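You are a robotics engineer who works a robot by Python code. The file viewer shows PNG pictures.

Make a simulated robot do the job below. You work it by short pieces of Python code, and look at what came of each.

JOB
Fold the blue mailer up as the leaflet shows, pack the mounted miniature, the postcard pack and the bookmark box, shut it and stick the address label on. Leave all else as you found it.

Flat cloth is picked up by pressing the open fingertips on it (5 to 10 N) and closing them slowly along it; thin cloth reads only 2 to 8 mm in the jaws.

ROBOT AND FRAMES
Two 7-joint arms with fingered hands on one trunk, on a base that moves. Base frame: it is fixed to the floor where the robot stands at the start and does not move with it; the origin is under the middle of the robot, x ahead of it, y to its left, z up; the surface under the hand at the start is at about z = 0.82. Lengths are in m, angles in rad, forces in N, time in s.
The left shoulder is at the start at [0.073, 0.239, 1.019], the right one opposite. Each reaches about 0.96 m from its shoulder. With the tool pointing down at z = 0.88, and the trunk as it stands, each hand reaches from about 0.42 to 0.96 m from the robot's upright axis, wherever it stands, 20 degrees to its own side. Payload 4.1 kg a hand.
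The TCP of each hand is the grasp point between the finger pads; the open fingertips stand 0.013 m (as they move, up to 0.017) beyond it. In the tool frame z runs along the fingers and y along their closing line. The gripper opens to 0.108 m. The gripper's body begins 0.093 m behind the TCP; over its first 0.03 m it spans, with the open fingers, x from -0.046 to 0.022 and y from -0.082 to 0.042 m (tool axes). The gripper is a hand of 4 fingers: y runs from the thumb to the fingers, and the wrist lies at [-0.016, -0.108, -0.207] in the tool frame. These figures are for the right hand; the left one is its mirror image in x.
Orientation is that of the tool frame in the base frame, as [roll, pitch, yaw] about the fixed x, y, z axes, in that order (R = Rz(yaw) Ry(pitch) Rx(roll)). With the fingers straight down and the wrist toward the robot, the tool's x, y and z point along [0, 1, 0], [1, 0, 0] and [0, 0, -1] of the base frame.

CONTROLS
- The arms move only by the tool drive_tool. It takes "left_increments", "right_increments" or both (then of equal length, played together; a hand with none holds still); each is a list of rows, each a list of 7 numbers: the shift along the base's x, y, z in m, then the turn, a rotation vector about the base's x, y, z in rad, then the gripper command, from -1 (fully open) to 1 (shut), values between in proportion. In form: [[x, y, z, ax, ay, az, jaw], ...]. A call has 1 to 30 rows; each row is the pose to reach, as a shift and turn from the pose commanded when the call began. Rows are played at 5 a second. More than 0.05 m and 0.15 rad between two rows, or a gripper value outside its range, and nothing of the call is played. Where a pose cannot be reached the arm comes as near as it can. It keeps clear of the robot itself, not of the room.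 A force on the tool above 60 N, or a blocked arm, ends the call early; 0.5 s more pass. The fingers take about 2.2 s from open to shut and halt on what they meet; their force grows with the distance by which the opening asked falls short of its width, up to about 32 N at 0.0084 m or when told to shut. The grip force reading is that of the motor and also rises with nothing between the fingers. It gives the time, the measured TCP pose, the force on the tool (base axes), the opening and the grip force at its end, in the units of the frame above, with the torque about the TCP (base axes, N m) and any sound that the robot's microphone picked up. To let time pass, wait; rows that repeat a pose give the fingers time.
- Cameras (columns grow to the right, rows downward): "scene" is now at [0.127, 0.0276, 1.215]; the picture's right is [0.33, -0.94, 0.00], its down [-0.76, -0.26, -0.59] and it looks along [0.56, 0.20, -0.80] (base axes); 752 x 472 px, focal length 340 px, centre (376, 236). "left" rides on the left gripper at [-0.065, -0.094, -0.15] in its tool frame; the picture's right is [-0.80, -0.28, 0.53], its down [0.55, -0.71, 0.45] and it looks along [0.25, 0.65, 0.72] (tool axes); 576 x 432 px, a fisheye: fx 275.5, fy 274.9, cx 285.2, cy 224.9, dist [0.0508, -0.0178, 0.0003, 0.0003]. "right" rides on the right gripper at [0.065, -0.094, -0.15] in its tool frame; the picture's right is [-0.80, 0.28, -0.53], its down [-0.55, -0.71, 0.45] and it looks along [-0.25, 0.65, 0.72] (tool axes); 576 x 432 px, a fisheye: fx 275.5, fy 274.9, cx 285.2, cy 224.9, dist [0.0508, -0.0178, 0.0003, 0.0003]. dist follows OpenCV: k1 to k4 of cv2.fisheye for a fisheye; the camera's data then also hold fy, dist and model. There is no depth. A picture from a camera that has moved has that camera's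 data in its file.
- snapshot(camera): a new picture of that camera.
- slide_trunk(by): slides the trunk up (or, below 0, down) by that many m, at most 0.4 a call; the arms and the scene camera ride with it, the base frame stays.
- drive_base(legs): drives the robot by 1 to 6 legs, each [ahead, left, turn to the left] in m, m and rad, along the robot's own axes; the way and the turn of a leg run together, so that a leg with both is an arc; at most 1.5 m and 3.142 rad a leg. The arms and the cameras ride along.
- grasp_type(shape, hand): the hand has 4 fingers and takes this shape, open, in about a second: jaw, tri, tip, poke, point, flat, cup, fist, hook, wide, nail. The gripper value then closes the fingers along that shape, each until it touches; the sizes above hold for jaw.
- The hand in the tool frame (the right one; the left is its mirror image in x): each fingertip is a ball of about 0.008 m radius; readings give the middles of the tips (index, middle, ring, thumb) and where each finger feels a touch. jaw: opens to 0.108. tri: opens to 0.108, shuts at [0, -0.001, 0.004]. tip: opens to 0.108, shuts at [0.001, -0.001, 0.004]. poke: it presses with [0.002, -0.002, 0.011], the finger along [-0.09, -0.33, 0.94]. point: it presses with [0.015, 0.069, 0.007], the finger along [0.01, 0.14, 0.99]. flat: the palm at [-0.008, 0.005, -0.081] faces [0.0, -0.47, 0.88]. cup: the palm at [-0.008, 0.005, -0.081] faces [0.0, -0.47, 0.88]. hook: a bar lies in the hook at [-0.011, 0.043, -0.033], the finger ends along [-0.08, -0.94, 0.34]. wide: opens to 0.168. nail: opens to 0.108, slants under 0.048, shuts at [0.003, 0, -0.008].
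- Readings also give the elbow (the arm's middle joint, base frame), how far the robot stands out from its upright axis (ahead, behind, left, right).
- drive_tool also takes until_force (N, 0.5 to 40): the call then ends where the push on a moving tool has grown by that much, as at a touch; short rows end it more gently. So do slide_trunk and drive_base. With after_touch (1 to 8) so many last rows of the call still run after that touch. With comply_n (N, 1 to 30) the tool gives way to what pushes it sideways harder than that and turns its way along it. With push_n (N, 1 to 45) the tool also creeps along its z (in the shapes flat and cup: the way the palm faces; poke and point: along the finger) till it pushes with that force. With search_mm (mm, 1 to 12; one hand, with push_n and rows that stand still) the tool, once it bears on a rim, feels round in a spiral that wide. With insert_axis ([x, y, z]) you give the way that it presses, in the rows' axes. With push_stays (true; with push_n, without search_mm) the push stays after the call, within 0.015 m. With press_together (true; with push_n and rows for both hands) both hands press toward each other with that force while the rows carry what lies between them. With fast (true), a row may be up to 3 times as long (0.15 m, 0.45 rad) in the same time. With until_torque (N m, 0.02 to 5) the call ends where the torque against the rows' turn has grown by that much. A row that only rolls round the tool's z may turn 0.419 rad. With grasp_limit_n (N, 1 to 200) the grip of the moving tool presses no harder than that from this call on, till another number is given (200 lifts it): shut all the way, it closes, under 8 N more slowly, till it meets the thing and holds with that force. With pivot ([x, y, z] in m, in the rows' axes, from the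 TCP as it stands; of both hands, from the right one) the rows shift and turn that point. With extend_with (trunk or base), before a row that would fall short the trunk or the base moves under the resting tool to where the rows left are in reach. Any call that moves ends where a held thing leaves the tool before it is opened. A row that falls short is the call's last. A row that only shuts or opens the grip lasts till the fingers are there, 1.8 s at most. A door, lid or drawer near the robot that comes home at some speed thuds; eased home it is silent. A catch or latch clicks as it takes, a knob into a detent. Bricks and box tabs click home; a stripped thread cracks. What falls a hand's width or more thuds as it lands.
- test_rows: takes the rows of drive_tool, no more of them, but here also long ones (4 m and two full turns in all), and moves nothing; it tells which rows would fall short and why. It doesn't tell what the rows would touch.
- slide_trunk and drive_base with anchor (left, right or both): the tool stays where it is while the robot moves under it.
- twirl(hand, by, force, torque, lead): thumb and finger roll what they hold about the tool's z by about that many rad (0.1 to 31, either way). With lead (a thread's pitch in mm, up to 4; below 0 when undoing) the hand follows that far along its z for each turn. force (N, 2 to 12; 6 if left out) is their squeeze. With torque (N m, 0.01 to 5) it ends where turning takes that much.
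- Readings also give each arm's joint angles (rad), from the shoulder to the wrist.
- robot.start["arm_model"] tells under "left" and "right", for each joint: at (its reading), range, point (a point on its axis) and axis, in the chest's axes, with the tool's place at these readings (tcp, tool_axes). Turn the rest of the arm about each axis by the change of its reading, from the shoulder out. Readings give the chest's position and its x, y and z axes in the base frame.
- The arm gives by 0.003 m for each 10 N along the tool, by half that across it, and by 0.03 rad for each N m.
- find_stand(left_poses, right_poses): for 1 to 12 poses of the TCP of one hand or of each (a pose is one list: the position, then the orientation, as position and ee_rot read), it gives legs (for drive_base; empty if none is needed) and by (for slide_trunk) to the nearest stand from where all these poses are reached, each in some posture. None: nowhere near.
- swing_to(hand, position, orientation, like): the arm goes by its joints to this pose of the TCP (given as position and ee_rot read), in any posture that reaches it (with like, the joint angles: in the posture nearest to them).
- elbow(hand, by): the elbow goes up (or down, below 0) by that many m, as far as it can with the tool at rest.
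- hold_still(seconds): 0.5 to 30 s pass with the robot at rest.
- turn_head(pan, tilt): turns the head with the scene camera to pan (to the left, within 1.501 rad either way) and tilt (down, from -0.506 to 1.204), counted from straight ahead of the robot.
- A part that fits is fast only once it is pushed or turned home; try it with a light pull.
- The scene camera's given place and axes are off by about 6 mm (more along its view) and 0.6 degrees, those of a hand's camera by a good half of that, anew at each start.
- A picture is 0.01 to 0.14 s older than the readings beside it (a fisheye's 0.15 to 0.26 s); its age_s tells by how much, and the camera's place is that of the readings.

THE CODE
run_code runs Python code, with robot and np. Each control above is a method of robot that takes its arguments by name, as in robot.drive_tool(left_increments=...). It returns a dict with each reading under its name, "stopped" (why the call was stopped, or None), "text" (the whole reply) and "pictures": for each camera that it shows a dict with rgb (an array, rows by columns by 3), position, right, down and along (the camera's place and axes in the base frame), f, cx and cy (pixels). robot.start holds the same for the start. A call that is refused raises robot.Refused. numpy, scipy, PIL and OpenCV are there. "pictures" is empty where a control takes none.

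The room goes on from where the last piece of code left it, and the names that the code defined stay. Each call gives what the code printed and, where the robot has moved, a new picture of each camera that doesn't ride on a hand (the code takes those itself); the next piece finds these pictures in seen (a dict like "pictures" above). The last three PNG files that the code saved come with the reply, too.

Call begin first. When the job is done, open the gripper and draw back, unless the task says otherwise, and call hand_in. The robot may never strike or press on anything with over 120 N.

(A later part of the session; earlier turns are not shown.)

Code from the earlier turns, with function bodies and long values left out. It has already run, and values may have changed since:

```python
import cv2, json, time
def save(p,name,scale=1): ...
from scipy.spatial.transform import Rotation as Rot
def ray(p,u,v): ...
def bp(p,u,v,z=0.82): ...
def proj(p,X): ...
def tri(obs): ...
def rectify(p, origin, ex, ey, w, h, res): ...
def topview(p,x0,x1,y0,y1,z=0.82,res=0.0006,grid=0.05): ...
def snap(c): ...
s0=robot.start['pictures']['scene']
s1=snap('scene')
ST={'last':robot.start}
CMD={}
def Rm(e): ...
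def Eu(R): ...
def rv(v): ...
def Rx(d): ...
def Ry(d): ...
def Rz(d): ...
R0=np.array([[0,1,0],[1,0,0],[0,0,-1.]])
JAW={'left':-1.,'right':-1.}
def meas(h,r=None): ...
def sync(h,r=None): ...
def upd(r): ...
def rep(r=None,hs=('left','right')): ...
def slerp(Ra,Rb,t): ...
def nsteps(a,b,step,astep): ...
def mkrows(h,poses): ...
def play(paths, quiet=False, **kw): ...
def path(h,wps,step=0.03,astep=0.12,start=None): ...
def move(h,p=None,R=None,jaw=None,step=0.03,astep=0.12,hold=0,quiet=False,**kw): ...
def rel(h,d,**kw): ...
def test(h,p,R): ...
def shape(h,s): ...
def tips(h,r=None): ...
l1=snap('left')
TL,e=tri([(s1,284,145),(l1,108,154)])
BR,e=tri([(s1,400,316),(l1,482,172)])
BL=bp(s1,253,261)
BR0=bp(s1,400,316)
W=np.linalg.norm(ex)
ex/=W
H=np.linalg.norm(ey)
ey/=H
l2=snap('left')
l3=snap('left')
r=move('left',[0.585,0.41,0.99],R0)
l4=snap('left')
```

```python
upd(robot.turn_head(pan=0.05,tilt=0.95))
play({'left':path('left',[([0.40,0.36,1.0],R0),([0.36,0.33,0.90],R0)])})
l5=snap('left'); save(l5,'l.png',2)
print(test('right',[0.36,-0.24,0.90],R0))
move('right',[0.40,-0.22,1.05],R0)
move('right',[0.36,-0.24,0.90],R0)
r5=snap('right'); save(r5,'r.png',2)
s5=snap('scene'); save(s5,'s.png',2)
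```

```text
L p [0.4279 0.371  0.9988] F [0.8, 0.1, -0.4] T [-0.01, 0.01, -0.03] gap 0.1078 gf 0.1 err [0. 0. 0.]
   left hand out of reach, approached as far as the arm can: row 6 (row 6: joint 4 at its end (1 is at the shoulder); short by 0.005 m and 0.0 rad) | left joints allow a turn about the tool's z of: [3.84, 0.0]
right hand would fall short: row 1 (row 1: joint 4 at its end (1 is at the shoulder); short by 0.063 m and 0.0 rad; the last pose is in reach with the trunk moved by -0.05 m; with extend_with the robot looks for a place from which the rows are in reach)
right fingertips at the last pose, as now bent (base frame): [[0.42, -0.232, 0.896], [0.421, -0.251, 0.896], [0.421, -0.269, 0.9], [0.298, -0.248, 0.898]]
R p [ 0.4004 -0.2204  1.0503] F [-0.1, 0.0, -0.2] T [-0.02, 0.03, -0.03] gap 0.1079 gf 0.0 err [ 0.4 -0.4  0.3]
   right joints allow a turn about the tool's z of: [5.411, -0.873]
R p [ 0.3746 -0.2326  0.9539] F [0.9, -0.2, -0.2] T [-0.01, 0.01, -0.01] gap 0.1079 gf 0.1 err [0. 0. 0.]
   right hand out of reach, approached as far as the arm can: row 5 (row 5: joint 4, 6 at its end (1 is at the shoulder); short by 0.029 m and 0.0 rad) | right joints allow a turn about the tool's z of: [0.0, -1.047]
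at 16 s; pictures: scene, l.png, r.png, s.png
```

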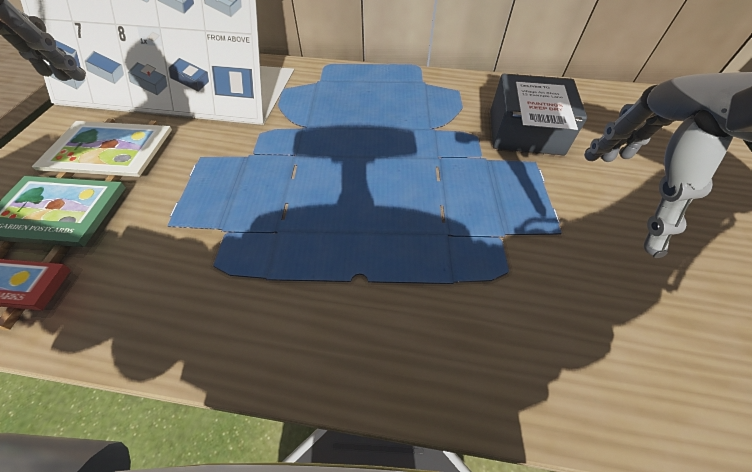

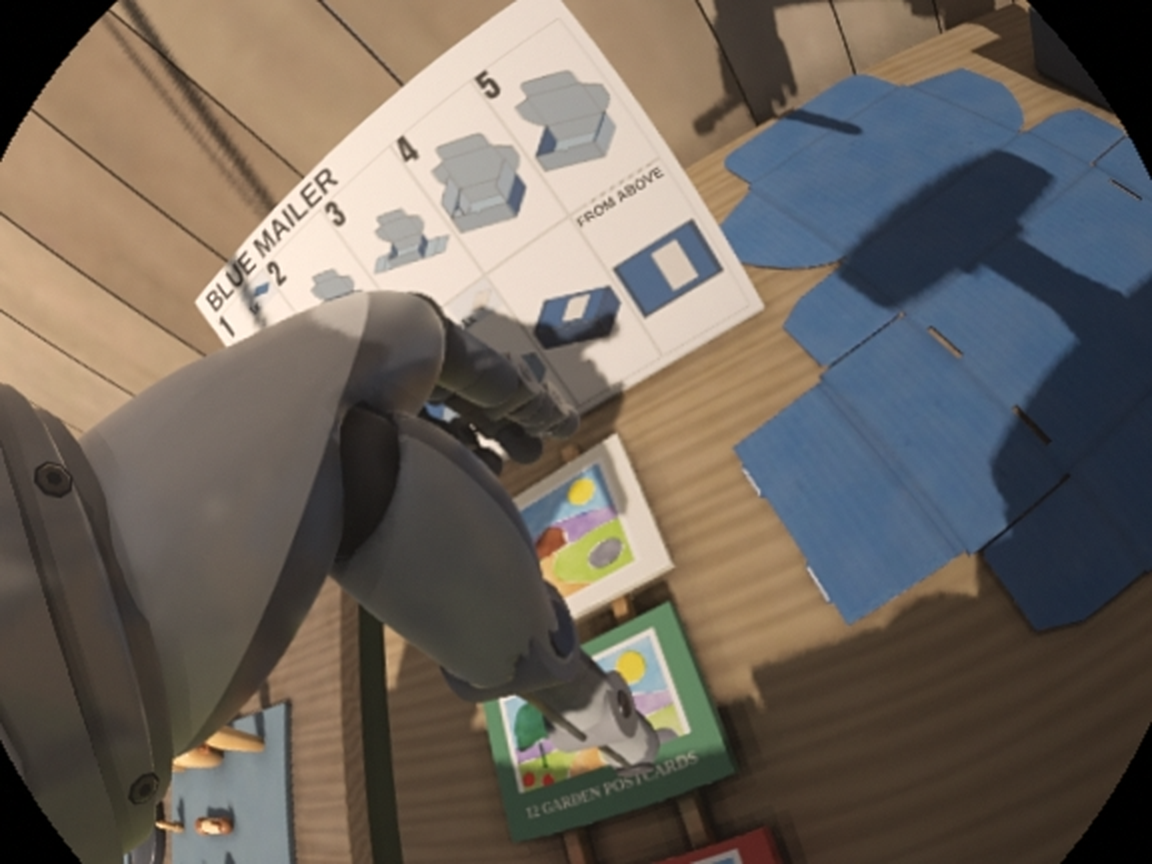

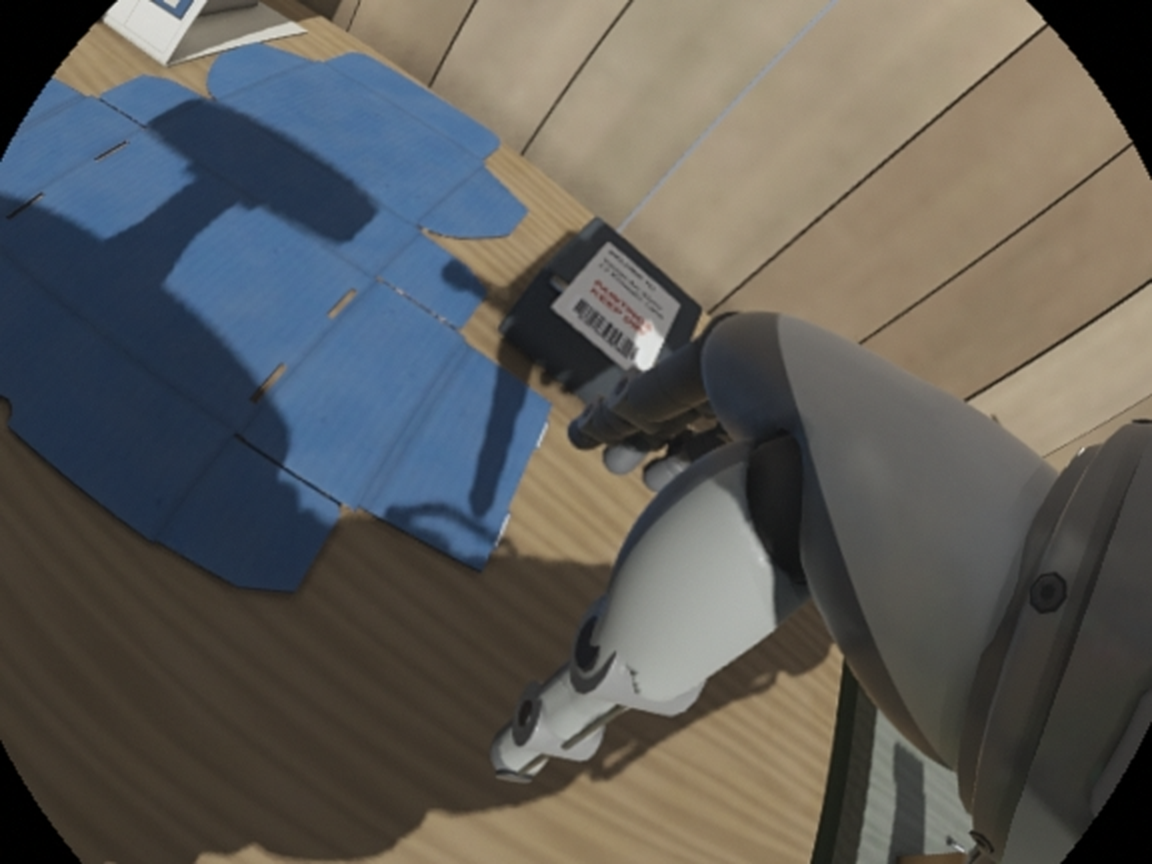

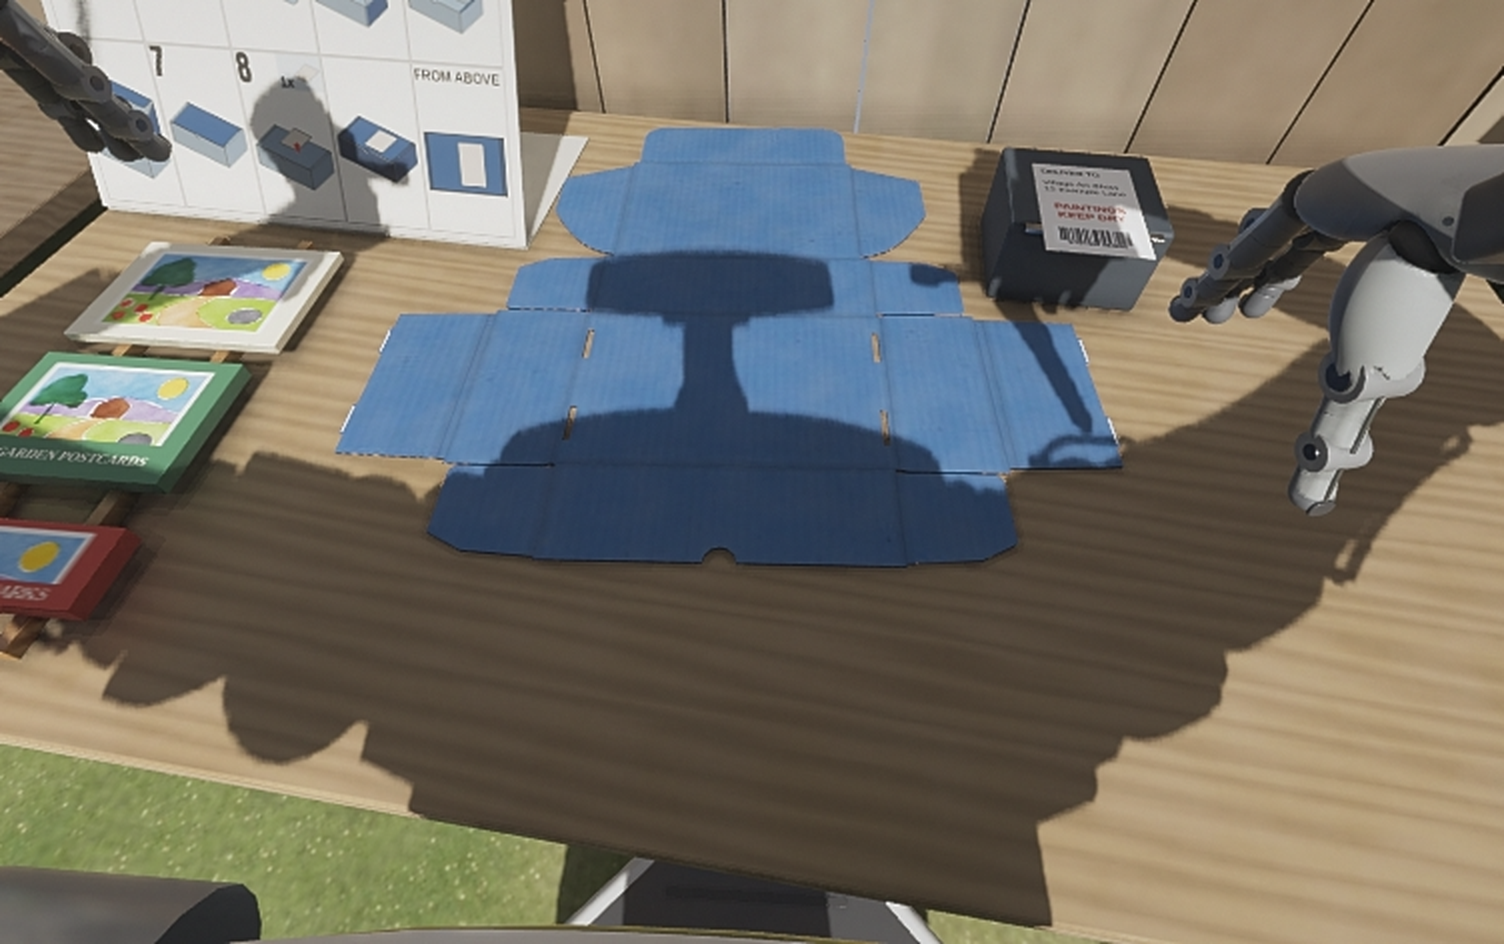

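```python
pts={
'slotRF_front':[(s5,887/2,444/2),(r5,253/2,402/2)],
'slotRB_back':[(s5,874/2,335/2),(r5,353/2,291/2),(l5,1141/2,198/2)],
'slotLB_back':[(s5,592/2,330/2),(r5,127/2,144/2),(l5,931/2,329/2)],
'slotLF_back':[(s5,575/2,407/2),(r5,42/2,195/2),(l5,1016/2,406/2)],
'innerR_front':[(s5,1122/2,467/2),(r5,481/2,571/2),(s0,656,299)],
'innerR_back':[(s5,1072/2,324/2),(r5,550/2,405/2),(s0,640,214)],
'innerL_front':[(s5,336/2,453/2),(l5,848/2,622/2),(s0,261,203)],
'innerL_back':[(s5,400/2,315/2),(l5,734/2,450/2),(s0,299,144)],
'dustR_corner':[(s5,920/2,182/2),(r5,528/2,212/2),(s0,567,123)],
'earFR':[(s5,1017/2,545/2),(r5,296/2,590/2),(s0,584,327)],
'earFL':[(s5,427/2,532/2),(l5,1036/2,631/2),(s0,293,247)],
'leafBR':[(s5,527/2,247/2),(r5,166/2,62/2),(l5,764/2,308/2)],
'leafFoot':[(s5,588/2,137/2),(r5,305/2,33/2),(s0,400,74)],
'dispFL':[(s5,988/2,297/2),(r5,501/2,331/2),(s0,594,190)],
'dispTopBL':[(s5,1004/2,150/2),(r5,596/2,217/2),(s0,625,114)],
'labBL':[(s5,1032/2,164/2),(r5,607/2,243/2),(s0,637,125)],
'labFL':[(s5,1047/2,250/2),(r5,553/2,311/2),(s0,636,173)],
'labFR':[(s5,1155/2,258/2),(s0,703,190),(r5,641/2,372/2)],
}
for k,o in pts.items():
    X,e=tri(o); print(k,X,e)
```

```text
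slotRF_front [ 0.4327 -0.0785  0.8213] [array([0.8, 2. ]), array([ 0.5, -2.7])]
slotRB_back [ 0.5153 -0.0757  0.8426] [array([4.2, 5.1]), array([-8. ,  0.3]), array([-4.8, -7.9])]
slotLB_back [0.5308 0.1495 0.8294] [array([2.8, 1.7]), array([-0.9, -2.2]), array([-1.3,  0.3])]
slotLF_back [0.4497 0.1469 0.8303] [array([2.8, 1.3]), array([-0.9, -2.3]), array([-1.2,  0.8])]
innerR_front [ 0.4196 -0.2406  0.8261] [array([1.3, 0.6]), array([-0.2, -2.5]), array([-0.2,  1.2])]
innerR_back [ 0.5637 -0.2364  0.8258] [array([0.3, 0.9]), array([ 1. , -2.7]), array([-0.2,  1.8])]
innerL_front [0.3984 0.3051 0.8332] [array([1.5, 0.4]), array([-0. ,  2.5]), array([ 0.4, -1.7])]
innerL_back [0.5334 0.3084 0.8387] [array([-0.2,  0.3]), array([0. , 0.4]), array([ 0.4, -0.4])]
dustR_corner [ 0.77   -0.1315  0.8221] [array([-0.1,  0.8]), array([ 1.2, -1.5]), array([-0.6,  1.2])]
earFR [ 0.3564 -0.1586  0.8196] [array([0.9, 1. ]), array([-0.1, -2.2]), array([0.2, 0.5])]
earFL [0.3385 0.221  0.8354] [array([1. , 0.2]), array([0.1, 0.6]), array([-0.5, -0.7])]
leafBR [0.6324 0.228  0.832 ] [array([1.7, 1. ]), array([-1. , -0.5]), array([-1.2, -0.6])]
leafFoot [0.8366 0.2183 0.8217] [array([-0.3,  1.2]), array([ 1.3, -1.7]), array([-0. ,  1.3])]
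dispFL [ 0.6065 -0.1775  0.8163] [array([0.5, 0.4]), array([ 0.7, -1.5]), array([-0.7,  1.1])]
dispTopBL [ 0.702  -0.1847  0.8962] [array([1.5, 0.2]), array([ 1.1, -1.3]), array([-2.6,  1.4])]
labBL [ 0.6852 -0.2045  0.8925] [array([0.3, 1. ]), array([ 1.4, -1.5]), array([-1.3,  1. ])]
labFL [ 0.5728 -0.1958  0.8888] [array([0.2, 1.3]), array([ 1.4, -2.3]), array([-0.7,  1.2])]
labFR [ 0.5435 -0.2588  0.9087] [array([ 0.7, -0.2]), array([-0.5, -0.7]), array([-0.5,  0.5])]
at 16 s; pictures: none, as the robot has not moved
```

```python
AM=robot.start['arm_model']
def rodr(a,t):
    K=np.array([[0,-a[2],a[1]],[a[2],0,-a[0]],[-a[1],a[0],0]]); return np.eye(3)+np.sin(t)*K+(1-np.cos(t))*K@K
ARM={h:dict(at=np.array(m['at']),rng=np.array(m['range']),P=np.array(m['point']),A=np.array(m['axis'])/np.linalg.norm(m['axis'],axis=1)[:,None],tcp=np.array(m['tcp']),T=np.array(m['tool_axes']).T) for h,m in AM.items()}
def chest(r=None):
    r=r or ST['last']; return np.array(r['chest position']),np.array(r['chest axes']).T
def fk(h,q,ch=None):
    m=ARM[h]; c,C=ch or chest(); R=C.copy(); t=c.copy(); Ps=[];As=[]
    for i in range(7):
        Ps.append(R@m['P'][i]+t); As.append(R@m['A'][i])
        Ri=rodr(m['A'][i],q[i]-m['at'][i]); t=t+R@(m['P'][i]-Ri@m['P'][i]); R=R@Ri
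    return R@m['tcp']+t,R@m['T'],np.array(Ps),np.array(As)
def ik(h,p,Q,q0,ch=None,it=60):
    m=ARM[h]; q=np.array(q0,float); lo=m['rng'][:,0]+0.03; hi=m['rng'][:,1]-0.03
    for _ in range(it):
        x,R,Ps,As=fk(h,q,ch); e=np.r_[p-x,0.3*Rot.from_matrix(Q@R.T).as_rotvec()]
        if np.linalg.norm(e)<3e-4: break
        J=np.r_[np.cross(As,x-Ps).T,0.3*As.T]
        w=np.ones(7)
        for _2 in range(3):
            Jw=J*w; dq=w*(Jw.T@np.linalg.solve(Jw@Jw.T+1e-4*np.eye(6),e))
            bad=((q<=lo+1e-6)&(dq<0))|((q>=hi-1e-6)&(dq>0))
            if not bad.any(): break
            w[bad]=0
        s=np.abs(dq).max(); 
        if s>0.3: dq*=0.3/s
        q=np.clip(q+dq,lo,hi)
    return q,np.linalg.norm(e)
def qnow(h): return np.array(ST['last'][h+'_joint angles'])
for h in ARM:
    x,R,Ps,As=fk(h,qnow(h)); print(x-meas(h)[0],np.degrees(Rot.from_matrix(R@meas(h)[1].T).as_rotvec()),Ps[3],ST['last'][h+'_elbow'],qnow(h)); print((Ps-x)@R)
play({'left':path('left',[([0.50,0.33,1.02],R0)],step=0.02)},quiet=True)
move('right',[0.50,-0.24,1.02],R0,quiet=True)
r=upd(robot.drive_base(legs=[[-0.14,0.04,0]])); sync('left');sync('right'); print(r['text'])
```

```text
[-0.0025 -0.0016  0.0012] [ 0.0035 -0.0605  0.1143] [0.0715 0.6078 1.1171] [0.0733, 0.6099, 1.1136] [-0.459  1.784  0.991  2.508  1.59  -1.342  1.028]
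[[-0.2023 -0.3564 -0.0158]
 [-0.1294 -0.3658 -0.0177]
 [-0.0173 -0.3697 -0.0426]
 [ 0.2417 -0.3518 -0.1164]
 [ 0.1698 -0.2737 -0.146 ]
 [ 0.0162 -0.1083 -0.2069]
 [ 0.0163 -0.0752 -0.163 ]]
[-0.0043 -0.002   0.0003] [ 0.0879 -0.213   0.1014] [ 0.3115 -0.5496  1.0248] [0.3098, -0.5485, 1.0257] [ 1.054  1.208 -0.171  2.51  -1.621  2.007 -1.827]
[[ 0.0688 -0.3011 -0.0605]
 [-0.0017 -0.2824 -0.0708]
 [-0.0987 -0.2214 -0.0639]
 [-0.3149 -0.0598 -0.0706]
 [-0.2296 -0.042  -0.1381]
 [-0.0163 -0.1083 -0.207 ]
 [-0.0162 -0.0751 -0.1631]]
t: 21.1
left_position: [0.3623, 0.3661, 1.0187]
left_ee_rot: [-3.135, 0.003, 1.573]
left_force: [-0.4, 0.8, 0.1]
left_torque: [0.0, -0.04, 0.0]
left_finger_gap: 0.1078
left_finger_force: 0.1
left_shape: jaw
left_fingertips: [[-0.0092, 0.0605, 0.0039], [0.0105, 0.0619, 0.0044], [0.0287, 0.0616, -0.0001], [0.0071, -0.0611, 0.0014]]
left_joint angles: [-0.496, 2.089, 0.887, 2.342, 1.581, -1.114, 1.114]
left_elbow: [-0.0101, 0.6076, 1.2139]
right_position: [0.3599, -0.2016, 1.0198]
right_ee_rot: [-3.137, -0.005, 1.571]
right_force: [0.6, 0.9, 0.0]
right_torque: [-0.01, 0.02, 0.01]
right_finger_gap: 0.1079
right_finger_force: 0.0
right_shape: jaw
right_fingertips: [[0.0086, 0.0614, 0.0049], [-0.0097, 0.0619, 0.0037], [-0.0283, 0.0624, -0.0002], [-0.0072, -0.0609, 0.0017]]
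right_joint angles: [1.278, 1.332, -0.525, 2.098, -1.707, 1.738, -2.143]
right_elbow: [0.1625, -0.5113, 1.1002]
trunk travel left (down, up): [-0.528, 0.412]
robot x, y, heading: [-0.1381, 0.0402, 0.002]
stands out: [0.583, 0.289, 0.647, 0.629]
chest position: [-0.1356, 0.0409, 1.0203]
chest axes: [[1.0, 0.0, -0.0032], [0.0, 1.0, -0.0001], [0.0032, 0.0001, 1.0]]
head pan, tilt: [0.052, 0.948]
at 21 s; pictures: scene
```

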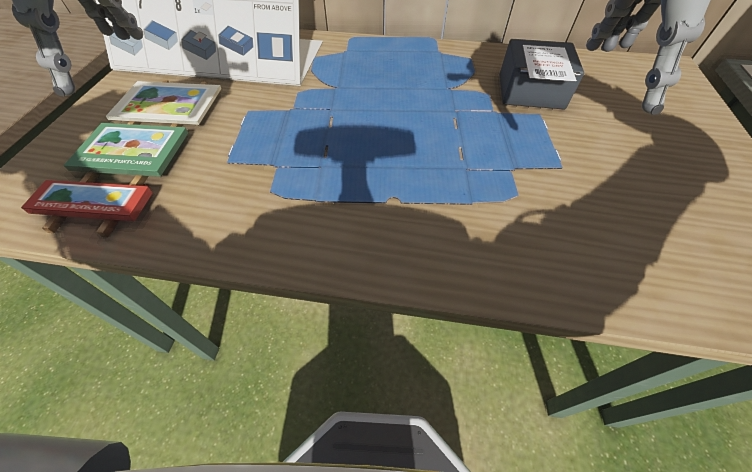

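```python
Rside=Rx(35)@Rz(90)@R0
print(Rside)
print(test('right',[0.30,0.05,1.12],Rside))
print(test('right',[0.26,0.05,1.15],Rside))
```

```text
[[-1.      0.      0.    ]
 [ 0.      0.8192  0.5736]
 [ 0.      0.5736 -0.8192]]
right hand would fall short: row 1 (row 1: joint 7 at its end (1 is at the shoulder); short by 0.051 m and 0.314 rad; another posture of the arm reaches the last pose; with extend_with the robot looks for a place from which the rows are in reach)
right fingertips at the last pose, as now bent (base frame): [[0.29, 0.103, 1.152], [0.309, 0.104, 1.152], [0.327, 0.101, 1.156], [0.306, 0.002, 1.083]]
right hand would fall short: row 1 (row 1: joint 7 at its end (1 is at the shoulder); short by 0.023 m and 0.122 rad; another posture of the arm reaches the last pose; with extend_with the robot looks for a place from which the rows are in reach)
right fingertips at the last pose, as now bent (base frame): [[0.25, 0.103, 1.182], [0.269, 0.104, 1.182], [0.287, 0.101, 1.186], [0.266, 0.002, 1.113]]
at 21 s; pictures: scene
```

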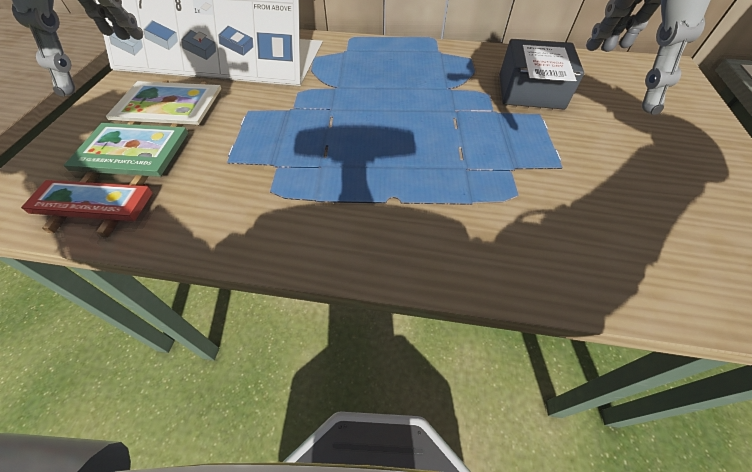

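```python
def iks(h,p,Q,ch=None,n=40,seed=0):
    rng=np.random.default_rng(seed); m=ARM[h]; out=[]
    for _ in range(n):
        q0=m['rng'][:,0]+(m['rng'][:,1]-m['rng'][:,0])*rng.uniform(0.15,0.85,7)
        q,e=ik(h,np.array(p,float),Q,q0,ch)
        if e<1e-3: out.append((np.min(np.minimum(q-m['rng'][:,0],m['rng'][:,1]-q)),q,fk(h,q,ch)[2][3]))
    out.sort(key=lambda a:-a[0]); return out
move('right',[0.36,-0.2,1.15],R0)
for a in iks('right',[0.30,-0.05,1.15],Rside)[:12]: print(round(a[0],2),a[1],a[2])
```

```text
R p [ 0.3568 -0.1998  1.1504] F [0.4, -0.3, -0.5] T [0.0, 0.02, -0.03] gap 0.1079 gf 0.0 err [-3.2  0.2  0.4]
   right joints allow a turn about the tool's z of: [2.269, -0.698]
0.57 [ 1.2988  1.3283 -0.7592  1.9444 -0.5247  0.8833  2.3886] [ 0.1658 -0.5085  1.0945]
0.53 [ 1.4503  1.4257 -1.0051  1.9863 -0.3446  0.8093  2.2156] [ 0.1415 -0.5153  1.1315]
0.49 [ 1.6308  1.4881 -1.2592  2.0249 -0.1871  0.7653  2.0581] [ 0.122  -0.516   1.1628]
0.47 [ 1.7121  1.5055 -1.3668  2.0393 -0.1273  0.7534  1.9971] [ 0.115  -0.5151  1.1746]
0.42 [ 2.1404  1.5318 -1.9056  2.0979  0.1417  0.7315  1.7179] [ 0.0851 -0.5035  1.2276]
0.41 [ 1.1744  1.1671 -0.493   1.8987 -0.7501  1.0191  2.5923] [ 0.2003 -0.4876  1.0453]
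0.4 [ 2.2699  1.5214 -2.0653  2.112   0.2218  0.7355  1.6353] [ 0.0769 -0.4977  1.2434]
0.33 [ 1.1818  1.2403 -0.2793  2.1839  2.3532 -0.9461 -0.1897] [ 0.1774 -0.5043  1.0654]
0.31 [ 1.0974  1.0562 -0.097   2.1993  2.1875 -1.1079 -0.038 ] [ 0.2139 -0.4748  1.013 ]
0.31 [ 1.0706  0.9051  0.0164  2.2078  2.0869 -1.2528  0.0535] [ 0.2408 -0.4414  0.9779]
0.3 [ 1.0676  0.734   0.1288  2.2152  1.9973 -1.4261  0.1353] [ 0.2675 -0.395   0.9467]
0.15 [ 1.1407  0.3404  0.3835  2.229   1.8497 -1.8602  0.276 ] [ 0.3099 -0.2614  0.9139]
at 23 s; pictures: scene
```

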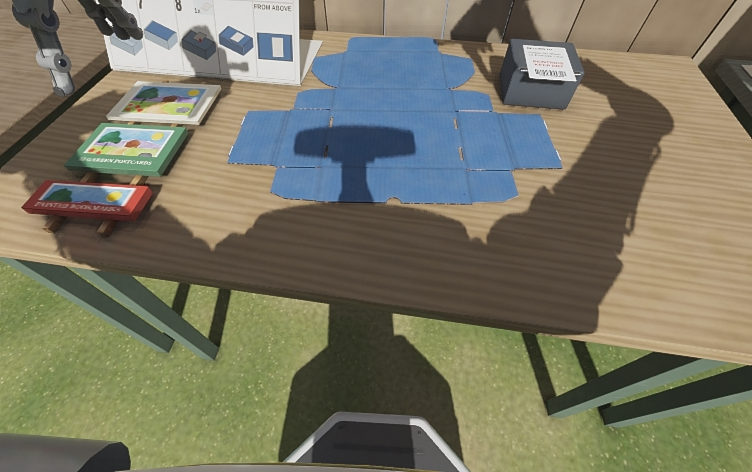

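```python
def swing(h,p,Q,like=None):
    kw={} if like is None else {'like':list(map(float,like))}
    r=upd(robot.swing_to(hand=h,position=list(map(float,p)),orientation=list(map(float,Eu(Q))),**kw)); sync(h); rep(r,[h]); print(qnow(h)); return r
try:
    swing('right',[0.30,-0.05,1.15],Rside,[1.1,1.06,-0.1,2.2,2.19,-1.1,-0.04])
except robot.Refused as e: print(e)
```

```text
R p [ 0.2999 -0.0515  1.1494] F [0.4, 0.1, -0.4] T [0.0, -0.01, 0.01] gap 0.1079 gf 0.0 err [0. 0. 0.]
[-0.74   2.314  0.951  2.002  0.333  0.803  1.59 ]
at 28 s; pictures: scene
```

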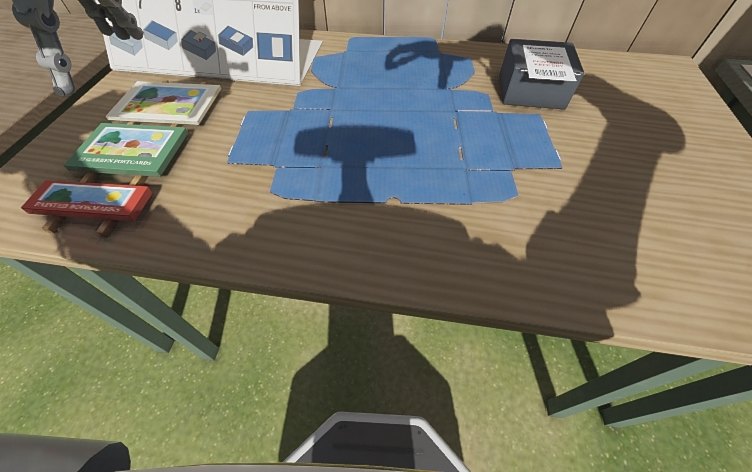

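```python
upd(robot.turn_head(pan=0.0,tilt=0.15))
print(test('right',[0.20,0.04,1.19],Rside))
move('right',[0.20,0.04,1.19],Rside); print(qnow('right'))
def jaw(h,j,hold=2,**kw):
    return play({h:[(CMD[h][0],CMD[h][1],j)]*hold},quiet=True,**kw)
def handview(p,h,res=0.0005,x=0.0):
    P,Q=meas(h); # columns along -y tool, rows along +z tool
    im=rectify(p,P+Q@np.array([x,0.13,-0.2]),-Q[:,1],Q[:,2],0.28,0.24,res).copy()
    for y in np.arange(-0.14,0.13,0.02):
        for z in np.arange(-0.2,0.04,0.02):
            cv2.drawMarker(im,(int(round((0.13-y)/res)),int(round((z+0.2)/res))),(255,0,0) if abs(y)<1e-6 or abs(z)<1e-6 else (255,255,0),cv2.MARKER_CROSS,5,1)
    return im
ims=[]
for sh,j in [('jaw',-1),('nail',0.2),('nail',1),('poke',-1),('point',-1),('flat',-1)]:
    if sh!=ST['last']['right_shape']: shape('right',sh)
    if j>-1: jaw('right',j)
    r=upd(robot.hold_still(seconds=0.5)); print(sh,j,r['right_finger_gap'],r['right_fingertips'])
    ims.append(handview(snap('scene'),'right'))
save(np.vstack([np.hstack(ims[:3]),np.hstack(ims[3:])]),'h.png')
```

```text
every row is in reach
right fingertips at the last pose, as now bent (base frame): [[0.191, 0.094, 1.222], [0.21, 0.094, 1.223], [0.228, 0.092, 1.226], [0.207, -0.007, 1.154]]
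R p [0.203  0.0411 1.1891] F [0.0, -0.3, -0.4] T [0.02, -0.01, 0.03] gap 0.1079 gf 0.0 err [ 3.   1.1 -0.9]
   right joints allow a turn about the tool's z of: [0.873, -0.873]
[-0.557  2.365  1.063  2.234  0.457  0.52   1.723]
jaw -1 0.1079 [[0.0086, 0.0614, 0.0049], [-0.0097, 0.0619, 0.0037], [-0.0283, 0.0624, -0.0002], [-0.0072, -0.0609, 0.0017]]
nail 0.2 0.0424 [[0.0003, 0.0283, -0.0084], [-0.0089, -0.0038, -0.0505], [-0.0267, -0.0074, -0.0602], [-0.0013, -0.0305, -0.0093]]
nail 1 0.0 [[0.0029, 0.0063, -0.008], [-0.0088, -0.0043, -0.0605], [-0.027, -0.0061, -0.0681], [0.0032, -0.0022, -0.0099]]
poke -1 0.0 [[0.0035, -0.0017, 0.0029], [-0.0093, -0.0037, -0.0511], [-0.0267, -0.0079, -0.0592], [0.0064, -0.0041, -0.0444]]
point -1 0.0 [[0.0144, 0.0624, 0.003], [-0.0111, -0.0077, -0.0571], [-0.0269, -0.0105, -0.0674], [0.0113, 0.0348, -0.0282]]
flat -1 0.0 [[0.012, 0.1027, -0.0229], [-0.0109, 0.1145, -0.022], [-0.0361, 0.1039, -0.0252], [0.0146, 0.0547, -0.0301]]
at 43 s; pictures: scene, h.png
```

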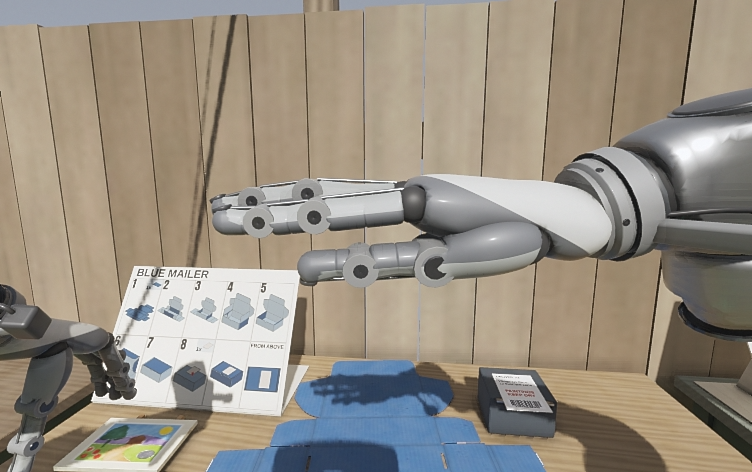

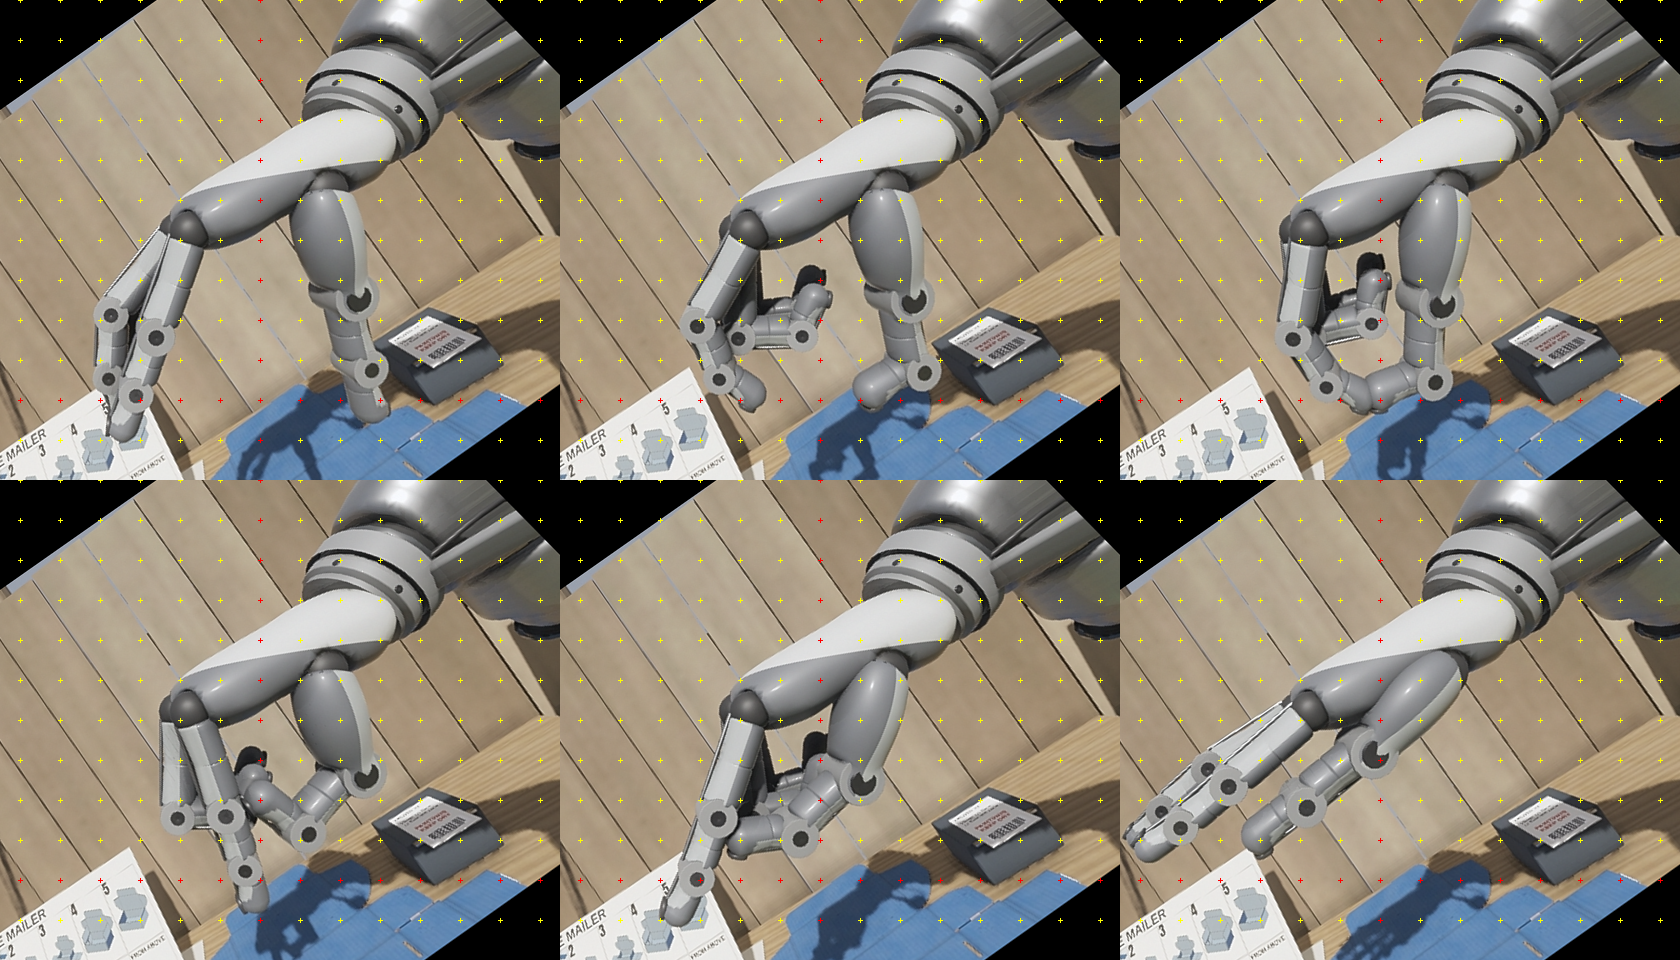

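```python
shape('right','nail'); jaw('right',0.15)
pc=snap('scene'); print(pc['position'])
print(test('right',[0.13,0.04,1.205],Rside))
move('right',[0.13,0.04,1.205],Rside,hold=2)
p=snap('scene'); print(ST['last']['right_fingertips'],ST['last']['right_finger_gap'])
P,Q=meas('right')
im=rectify(p,P+Q@np.array([0,0.08,-0.07]),-Q[:,1],Q[:,2],0.16,0.09,0.000125).copy()
for t in ST['last']['right_fingertips']: cv2.circle(im,(int((0.08-t[1])/0.000125),int((t[2]+0.07)/0.000125)),64,(255,0,0),1)
save(im,'h.png')
```

```text
[0.0127 0.041  1.2898]
every row is in reach
right fingertips at the last pose, as now bent (base frame): [[0.13, 0.062, 1.229], [0.139, 0.009, 1.245], [0.157, 0.001, 1.249], [0.132, 0.011, 1.195]]
R p [0.1309 0.0429 1.2057] F [0.1, -0.6, -0.1] T [-0.01, 0.03, 0.01] gap 0.0453 gf 0.1 err [0.9 2.9 0.7]
   left_mean force: [-0.07, 0.11, -0.08] | right_mean force: [-0.41, 0.28, -0.07] | right joints allow a turn about the tool's z of: [0.873, -1.047]
[[0.0004, 0.0295, -0.0075], [-0.0088, -0.0035, -0.051], [-0.027, -0.0081, -0.0594], [-0.002, -0.0305, -0.0091]] 0.0453
at 47 s; pictures: scene, h.png
```

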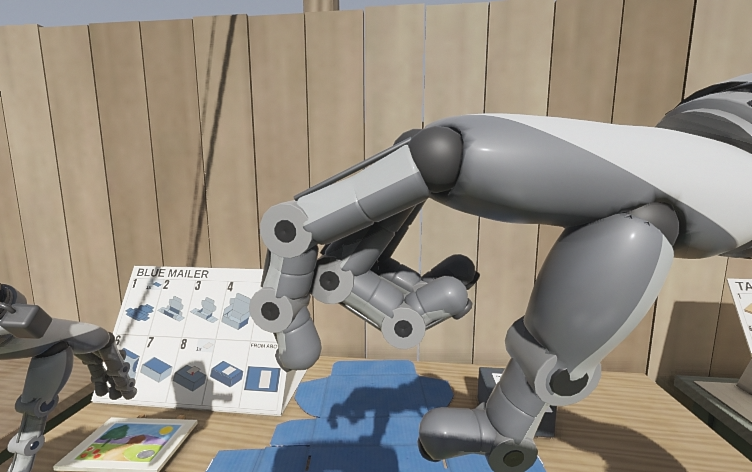

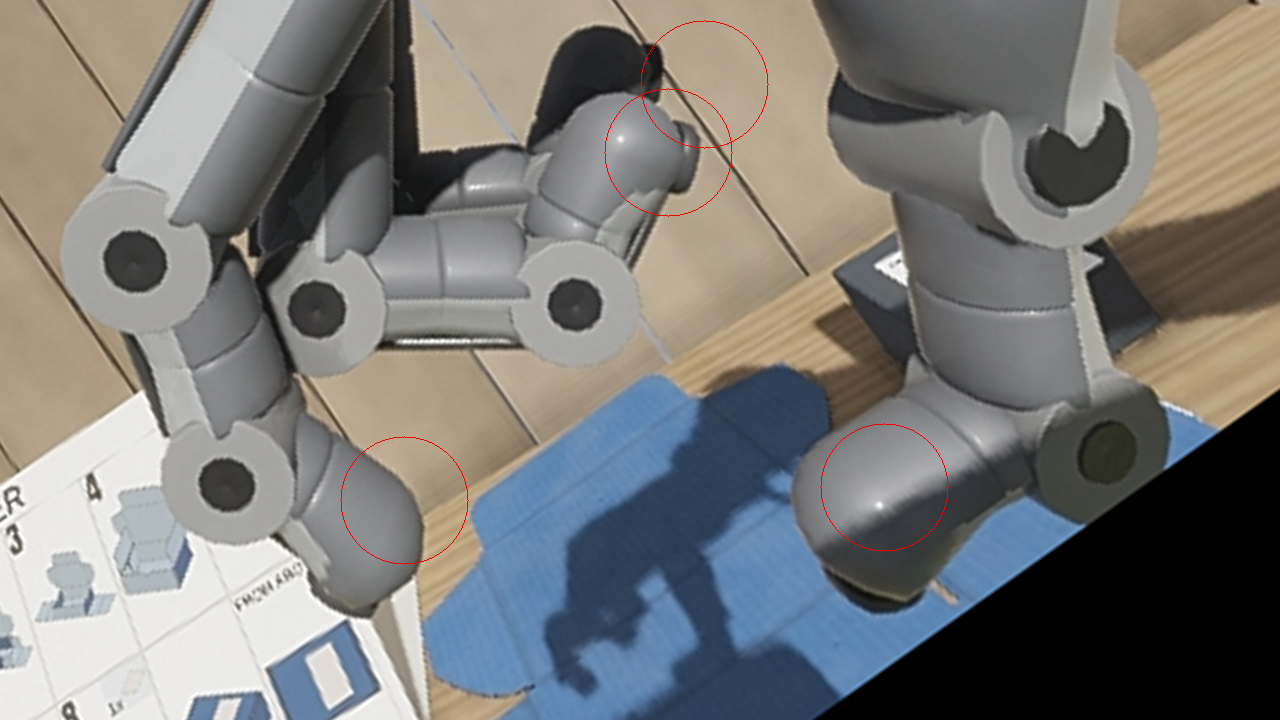

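```python
def best(h,p,Q,ch,fam=-1,n=8):
    m=ARM[h]; b=(-1,None)
    for q0 in [[0.6,1.6,-0.1,2.0,1.5,-1.3,0.8],[1.3,1.2,-0.6,1.8,1.6,-1.3,0.5],[-0.3,2.0,0.9,2.0,1.5,-1.0,1.1],[0.6,0.8,0.2,1.8,1.6,-1.3,0.3],[2.0,1.5,-1.5,1.8,1.5,-0.8,0.3],[0.3,1.3,0.3,1.6,1.,-0.8,-0.5]]:
        q,e=ik(h,np.array(p,float),Q,q0,ch)
        if e<1e-3:
            mg=np.min(np.minimum(q-m['rng'][:,0],m['rng'][:,1]-q))
            if mg>b[0]: b=(mg,q)
    return b
for bx in [-0.136,-0.03]:
  for dz in [0,0.12,0.25]:
    ch=(np.array([bx,0.04,1.02+dz]),np.eye(3)); print('bx',bx,'dz',dz)
    for p in [(0.34,0.0,0.83),(0.5,-0.05,0.83),(0.68,-0.1,0.85),(0.5,-0.2,0.95)]:
        print('  ',p,[round(best('right',p,Rz(y)@Rx(0)@Ry(-t)@R0,ch)[0],2) for y,t in [(-45,0),(0,0),(0,40),(45,0),(90,0),(90,40),(90,-25),(135,0),(170,0)]])
```

```text
bx -0.136 dz 0
   (0.34, 0.0, 0.83) [np.float64(0.11), np.float64(0.03), np.float64(0.1), np.float64(0.05), np.float64(0.23), np.float64(0.28), np.float64(0.32), np.float64(0.53), np.float64(0.5)]
   (0.5, -0.05, 0.83) [np.float64(0.31), np.float64(0.42), np.float64(0.4), np.float64(0.51), np.float64(0.7), np.float64(0.82), np.float64(0.86), np.float64(0.51), np.float64(0.13)]
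   (0.68, -0.1, 0.85) [np.float64(0.56), np.float64(0.87), np.float64(0.87), np.float64(0.97), -1, -1, -1, -1, -1]
   (0.5, -0.2, 0.95) [np.float64(0.38), np.float64(0.38), np.float64(0.16), np.float64(0.55), np.float64(0.48), np.float64(0.57), np.float64(0.64), np.float64(0.2), np.float64(0.1)]
bx -0.136 dz 0.12
   (0.34, 0.0, 0.83) [np.float64(0.09), np.float64(0.11), np.float64(0.35), np.float64(0.16), np.float64(0.3), np.float64(0.54), np.float64(0.37), np.float64(0.58), np.float64(0.65)]
   (0.5, -0.05, 0.83) [np.float64(0.34), np.float64(0.52), np.float64(0.58), np.float64(0.59), np.float64(0.82), np.float64(0.81), np.float64(0.83), np.float64(0.62), np.float64(0.26)]
   (0.68, -0.1, 0.85) [np.float64(0.65), np.float64(0.86), np.float64(1.05), np.float64(1.01), -1, -1, -1, -1, -1]
   (0.5, -0.2, 0.95) [np.float64(0.4), np.float64(0.36), np.float64(0.27), np.float64(0.52), np.float64(0.57), np.float64(0.59), np.float64(0.79), np.float64(0.38), np.float64(0.21)]
bx -0.136 dz 0.25
   (0.34, 0.0, 0.83) [np.float64(0.17), np.float64(0.42), np.float64(0.64), np.float64(0.39), np.float64(0.5), np.float64(0.84), np.float64(0.54), np.float64(0.75), np.float64(0.75)]
   (0.5, -0.05, 0.83) [np.float64(0.43), np.float64(0.72), np.float64(0.81), np.float64(0.8), np.float64(0.96), np.float64(0.77), np.float64(0.75), np.float64(0.68), np.float64(0.32)]
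   (0.68, -0.1, 0.85) [np.float64(0.72), np.float64(0.86), np.float64(0.92), np.float64(0.86), -1, -1, -1, -1, -1]
   (0.5, -0.2, 0.95) [np.float64(0.5), np.float64(0.48), np.float64(0.53), np.float64(0.6), np.float64(0.72), np.float64(0.56), np.float64(0.8), np.float64(0.53), np.float64(0.22)]
bx -0.03 dz 0
   (0.34, 0.0, 0.83) [-1, -1, -1, -1, -1, np.float64(0.03), np.float64(0.03), np.float64(0.17), np.float64(0.34)]
   (0.5, -0.05, 0.83) [np.float64(0.21), np.float64(0.08), np.float64(0.15), np.float64(0.16), np.float64(0.38), np.float64(0.48), np.float64(0.44), np.float64(0.51), np.float64(0.37)]
   (0.68, -0.1, 0.85) [np.float64(0.42), np.float64(0.62), np.float64(0.53), np.float64(0.76), np.float64(0.6), np.float64(0.65), np.float64(0.76), np.float64(0.22), -1]
   (0.5, -0.2, 0.95) [np.float64(0.09), np.float64(0.13), -1, np.float64(0.21), np.float64(0.5), np.float64(0.59), np.float64(0.46), np.float64(0.34), np.float64(0.1)]
bx -0.03 dz 0.12
   (0.34, 0.0, 0.83) [-1, np.float64(0.03), np.float64(0.1), -1, np.float64(0.07), np.float64(0.35), np.float64(0.07), np.float64(0.21), np.float64(0.37)]
   (0.5, -0.05, 0.83) [np.float64(0.19), np.float64(0.2), np.float64(0.37), np.float64(0.25), np.float64(0.45), np.float64(0.63), np.float64(0.48), np.float64(0.64), np.float64(0.51)]
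   (0.68, -0.1, 0.85) [np.float64(0.48), np.float64(0.69), np.float64(0.7), np.float64(0.82), np.float64(0.7), np.float64(0.62), np.float64(0.89), np.float64(0.32), -1]
   (0.5, -0.2, 0.95) [np.float64(0.06), np.float64(0.04), -1, np.float64(0.17), np.float64(0.45), np.float64(0.62), np.float64(0.38), np.float64(0.47), np.float64(0.25)]
bx -0.03 dz 0.25
   (0.34, 0.0, 0.83) [np.float64(0.03), np.float64(0.31), np.float64(0.6), np.float64(0.19), np.float64(0.29), np.float64(0.66), np.float64(0.29), np.float64(0.4), np.float64(0.54)]
   (0.5, -0.05, 0.83) [np.float64(0.24), np.float64(0.46), np.float64(0.7), np.float64(0.49), np.float64(0.63), np.float64(0.87), np.float64(0.64), np.float64(0.75), np.float64(0.61)]
   (0.68, -0.1, 0.85) [np.float64(0.58), np.float64(0.85), np.float64(0.91), np.float64(1.0), np.float64(0.82), -1, np.float64(0.84), -1, -1]
   (0.5, -0.2, 0.95) [np.float64(0.16), np.float64(0.18), np.float64(0.28), np.float64(0.26), np.float64(0.5), np.float64(0.67), np.float64(0.42), np.float64(0.6), np.float64(0.43)]
at 47 s; pictures: none, as the robot has not moved
```

```python
move('right',[0.28,-0.08,1.17],Rside,quiet=True)
r=upd(robot.slide_trunk(by=0.2)); sync('left');sync('right'); rep()
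upd(robot.turn_head(pan=0.0,tilt=0.85))
print(qnow('left'),qnow('right'))
Q=Rz(20)@R0
b=best('right',[0.38,-0.18,1.15],Q,chest()); print(b)
try: swing('right',[0.38,-0.18,1.15],Q,b[1])
except robot.Refused as e: print(e)
```

```text
L p [0.3625 0.3671 1.2195] F [1.1, 0.5, -1.1] T [0.0, -0.02, 0.0] gap 0.1078 gf 0.1 err [0. 0. 0.]
R p [ 0.2808 -0.0802  1.3721] F [-0.8, 0.6, -0.1] T [0.0, 0.01, -0.02] gap 0.0453 gf 0.0 err [0. 0. 0.]
[-0.494  2.091  0.885  2.342  1.581 -1.112  1.114] [-0.635  2.232  0.892  1.993  0.278  0.883  1.681]
(np.float64(0.13328808529886427), array([-0.591 ,  2.3853,  0.7275,  2.38  ,  1.396 , -0.641 ,  1.1446]))
R p [ 0.38   -0.1809  1.1497] F [0.1, -0.2, 0.1] T [0.0, 0.0, 0.0] gap 0.0453 gf 0.1 err [0. 0. 0.]
[-0.545  2.389  0.679  2.391  1.393 -0.618  1.154]
at 56 s; pictures: scene
```

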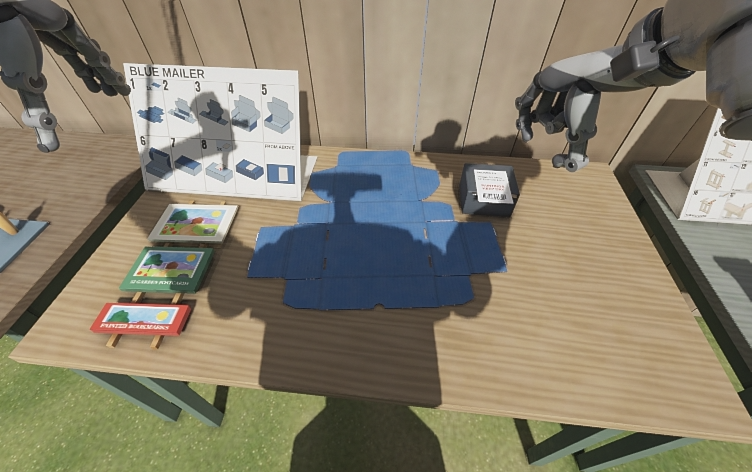

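```python
CAL=[('scene',s0),('scene',s1),('scene',s5),('left',l5),('right',r5),('left',l2),('left',l4)]
def calsnap(h):
    upd(robot.hold_still(seconds=0.5)); p=snap(h); CAL.append((h,p)); return p
CAL.append(('scene',snap('scene')))
for p,Q in [([0.46,-0.2,1.02],Rz(20)@R0),([0.46,-0.12,0.92],Rz(0)@R0),([0.44,-0.05,0.90],Rz(45)@R0),([0.48,0.05,0.92],Rz(90)@R0),([0.45,0.10,0.97],Rz(90)@Ry(20)@R0),([0.45,-0.25,0.96],Rz(45)@R0)]:
    move('right',p,Q); print(qnow('right')); calsnap('right')
save(np.vstack([np.hstack([c[1]['rgb'] for c in CAL[-6:-3]]),np.hstack([c[1]['rgb'] for c in CAL[-3:]])]),'r.png')
```

```text
R p [ 0.4582 -0.1966  1.0212] F [0.0, -0.5, 0.3] T [-0.03, 0.02, -0.01] gap 0.0453 gf 0.1 err [-1.8  3.4  1.2]
   right joints allow a turn about the tool's z of: [0.349, -0.175]
[-1.054  2.539  0.726  2.129  0.836 -0.426  1.454]
R p [ 0.46   -0.185   1.0045] F [0.2, -0.7, 0.5] T [0.02, -0.01, 0.02] gap 0.0455 gf 0.0 err [0. 0. 0.]
   right hand out of reach, approached as far as the arm can: row 1 (row 1: joint 1, 2 at its end (1 is at the shoulder); short by 0.005 m and 0.017 rad) | right joints allow a turn about the tool's z of: [0.0, -0.349]
[-1.15   2.557  0.81   2.131  0.759 -0.515  1.557]
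R p [ 0.4586 -0.1839  1.0032] F [-0.8, 0.4, -0.7] T [-0.02, -0.03, 0.02] gap 0.0455 gf 0.1 err [0. 0. 0.]
   right hand out of reach, approached as far as the arm can: row 1 (row 1: joint 1, 2 at its end (1 is at the shoulder); short by 0.027 m and 0.07 rad) | right joints allow a turn about the tool's z of: [0.0, -0.349]
[-1.154  2.557  0.813  2.133  0.752 -0.517  1.562]
R p [ 0.4574 -0.1828  1.0029] F [0.7, 0.5, -0.2] T [-0.01, 0.0, 0.01] gap 0.0455 gf 0.0 err [0. 0. 0.]
   right hand out of reach, approached as far as the arm can: row 1 (row 1: joint 1, 2 at its end (1 is at the shoulder); short by 0.021 m and 0.105 rad) | right joints allow a turn about the tool's z of: [0.0, -0.349]
[-1.152  2.557  0.81   2.135  0.754 -0.511  1.555]
R p [ 0.4576 -0.1811  1.0026] F [0.6, 0.4, -0.6] T [-0.02, -0.01, 0.0] gap 0.0455 gf 0.0 err [0. 0. 0.]
   right hand out of reach, approached as far as the arm can: row 1 (row 1: joint 1, 2 at its end (1 is at the shoulder); short by 0.024 m and 0.105 rad) | right joints allow a turn about the tool's z of: [0.0, -0.349]
[-1.148  2.557  0.808  2.136  0.757 -0.506  1.548]
R p [ 0.4502 -0.2509  0.9588] F [0.1, 0.4, 0.4] T [0.02, 0.02, 0.02] gap 0.0455 gf 0.1 err [ 0.2 -0.9 -1.2]
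   right joints allow a turn about the tool's z of: [0.0, 0.0]
[-1.133  2.545  0.518  1.95   0.716  0.086  1.086]
at 64 s; pictures: scene, r.png
```

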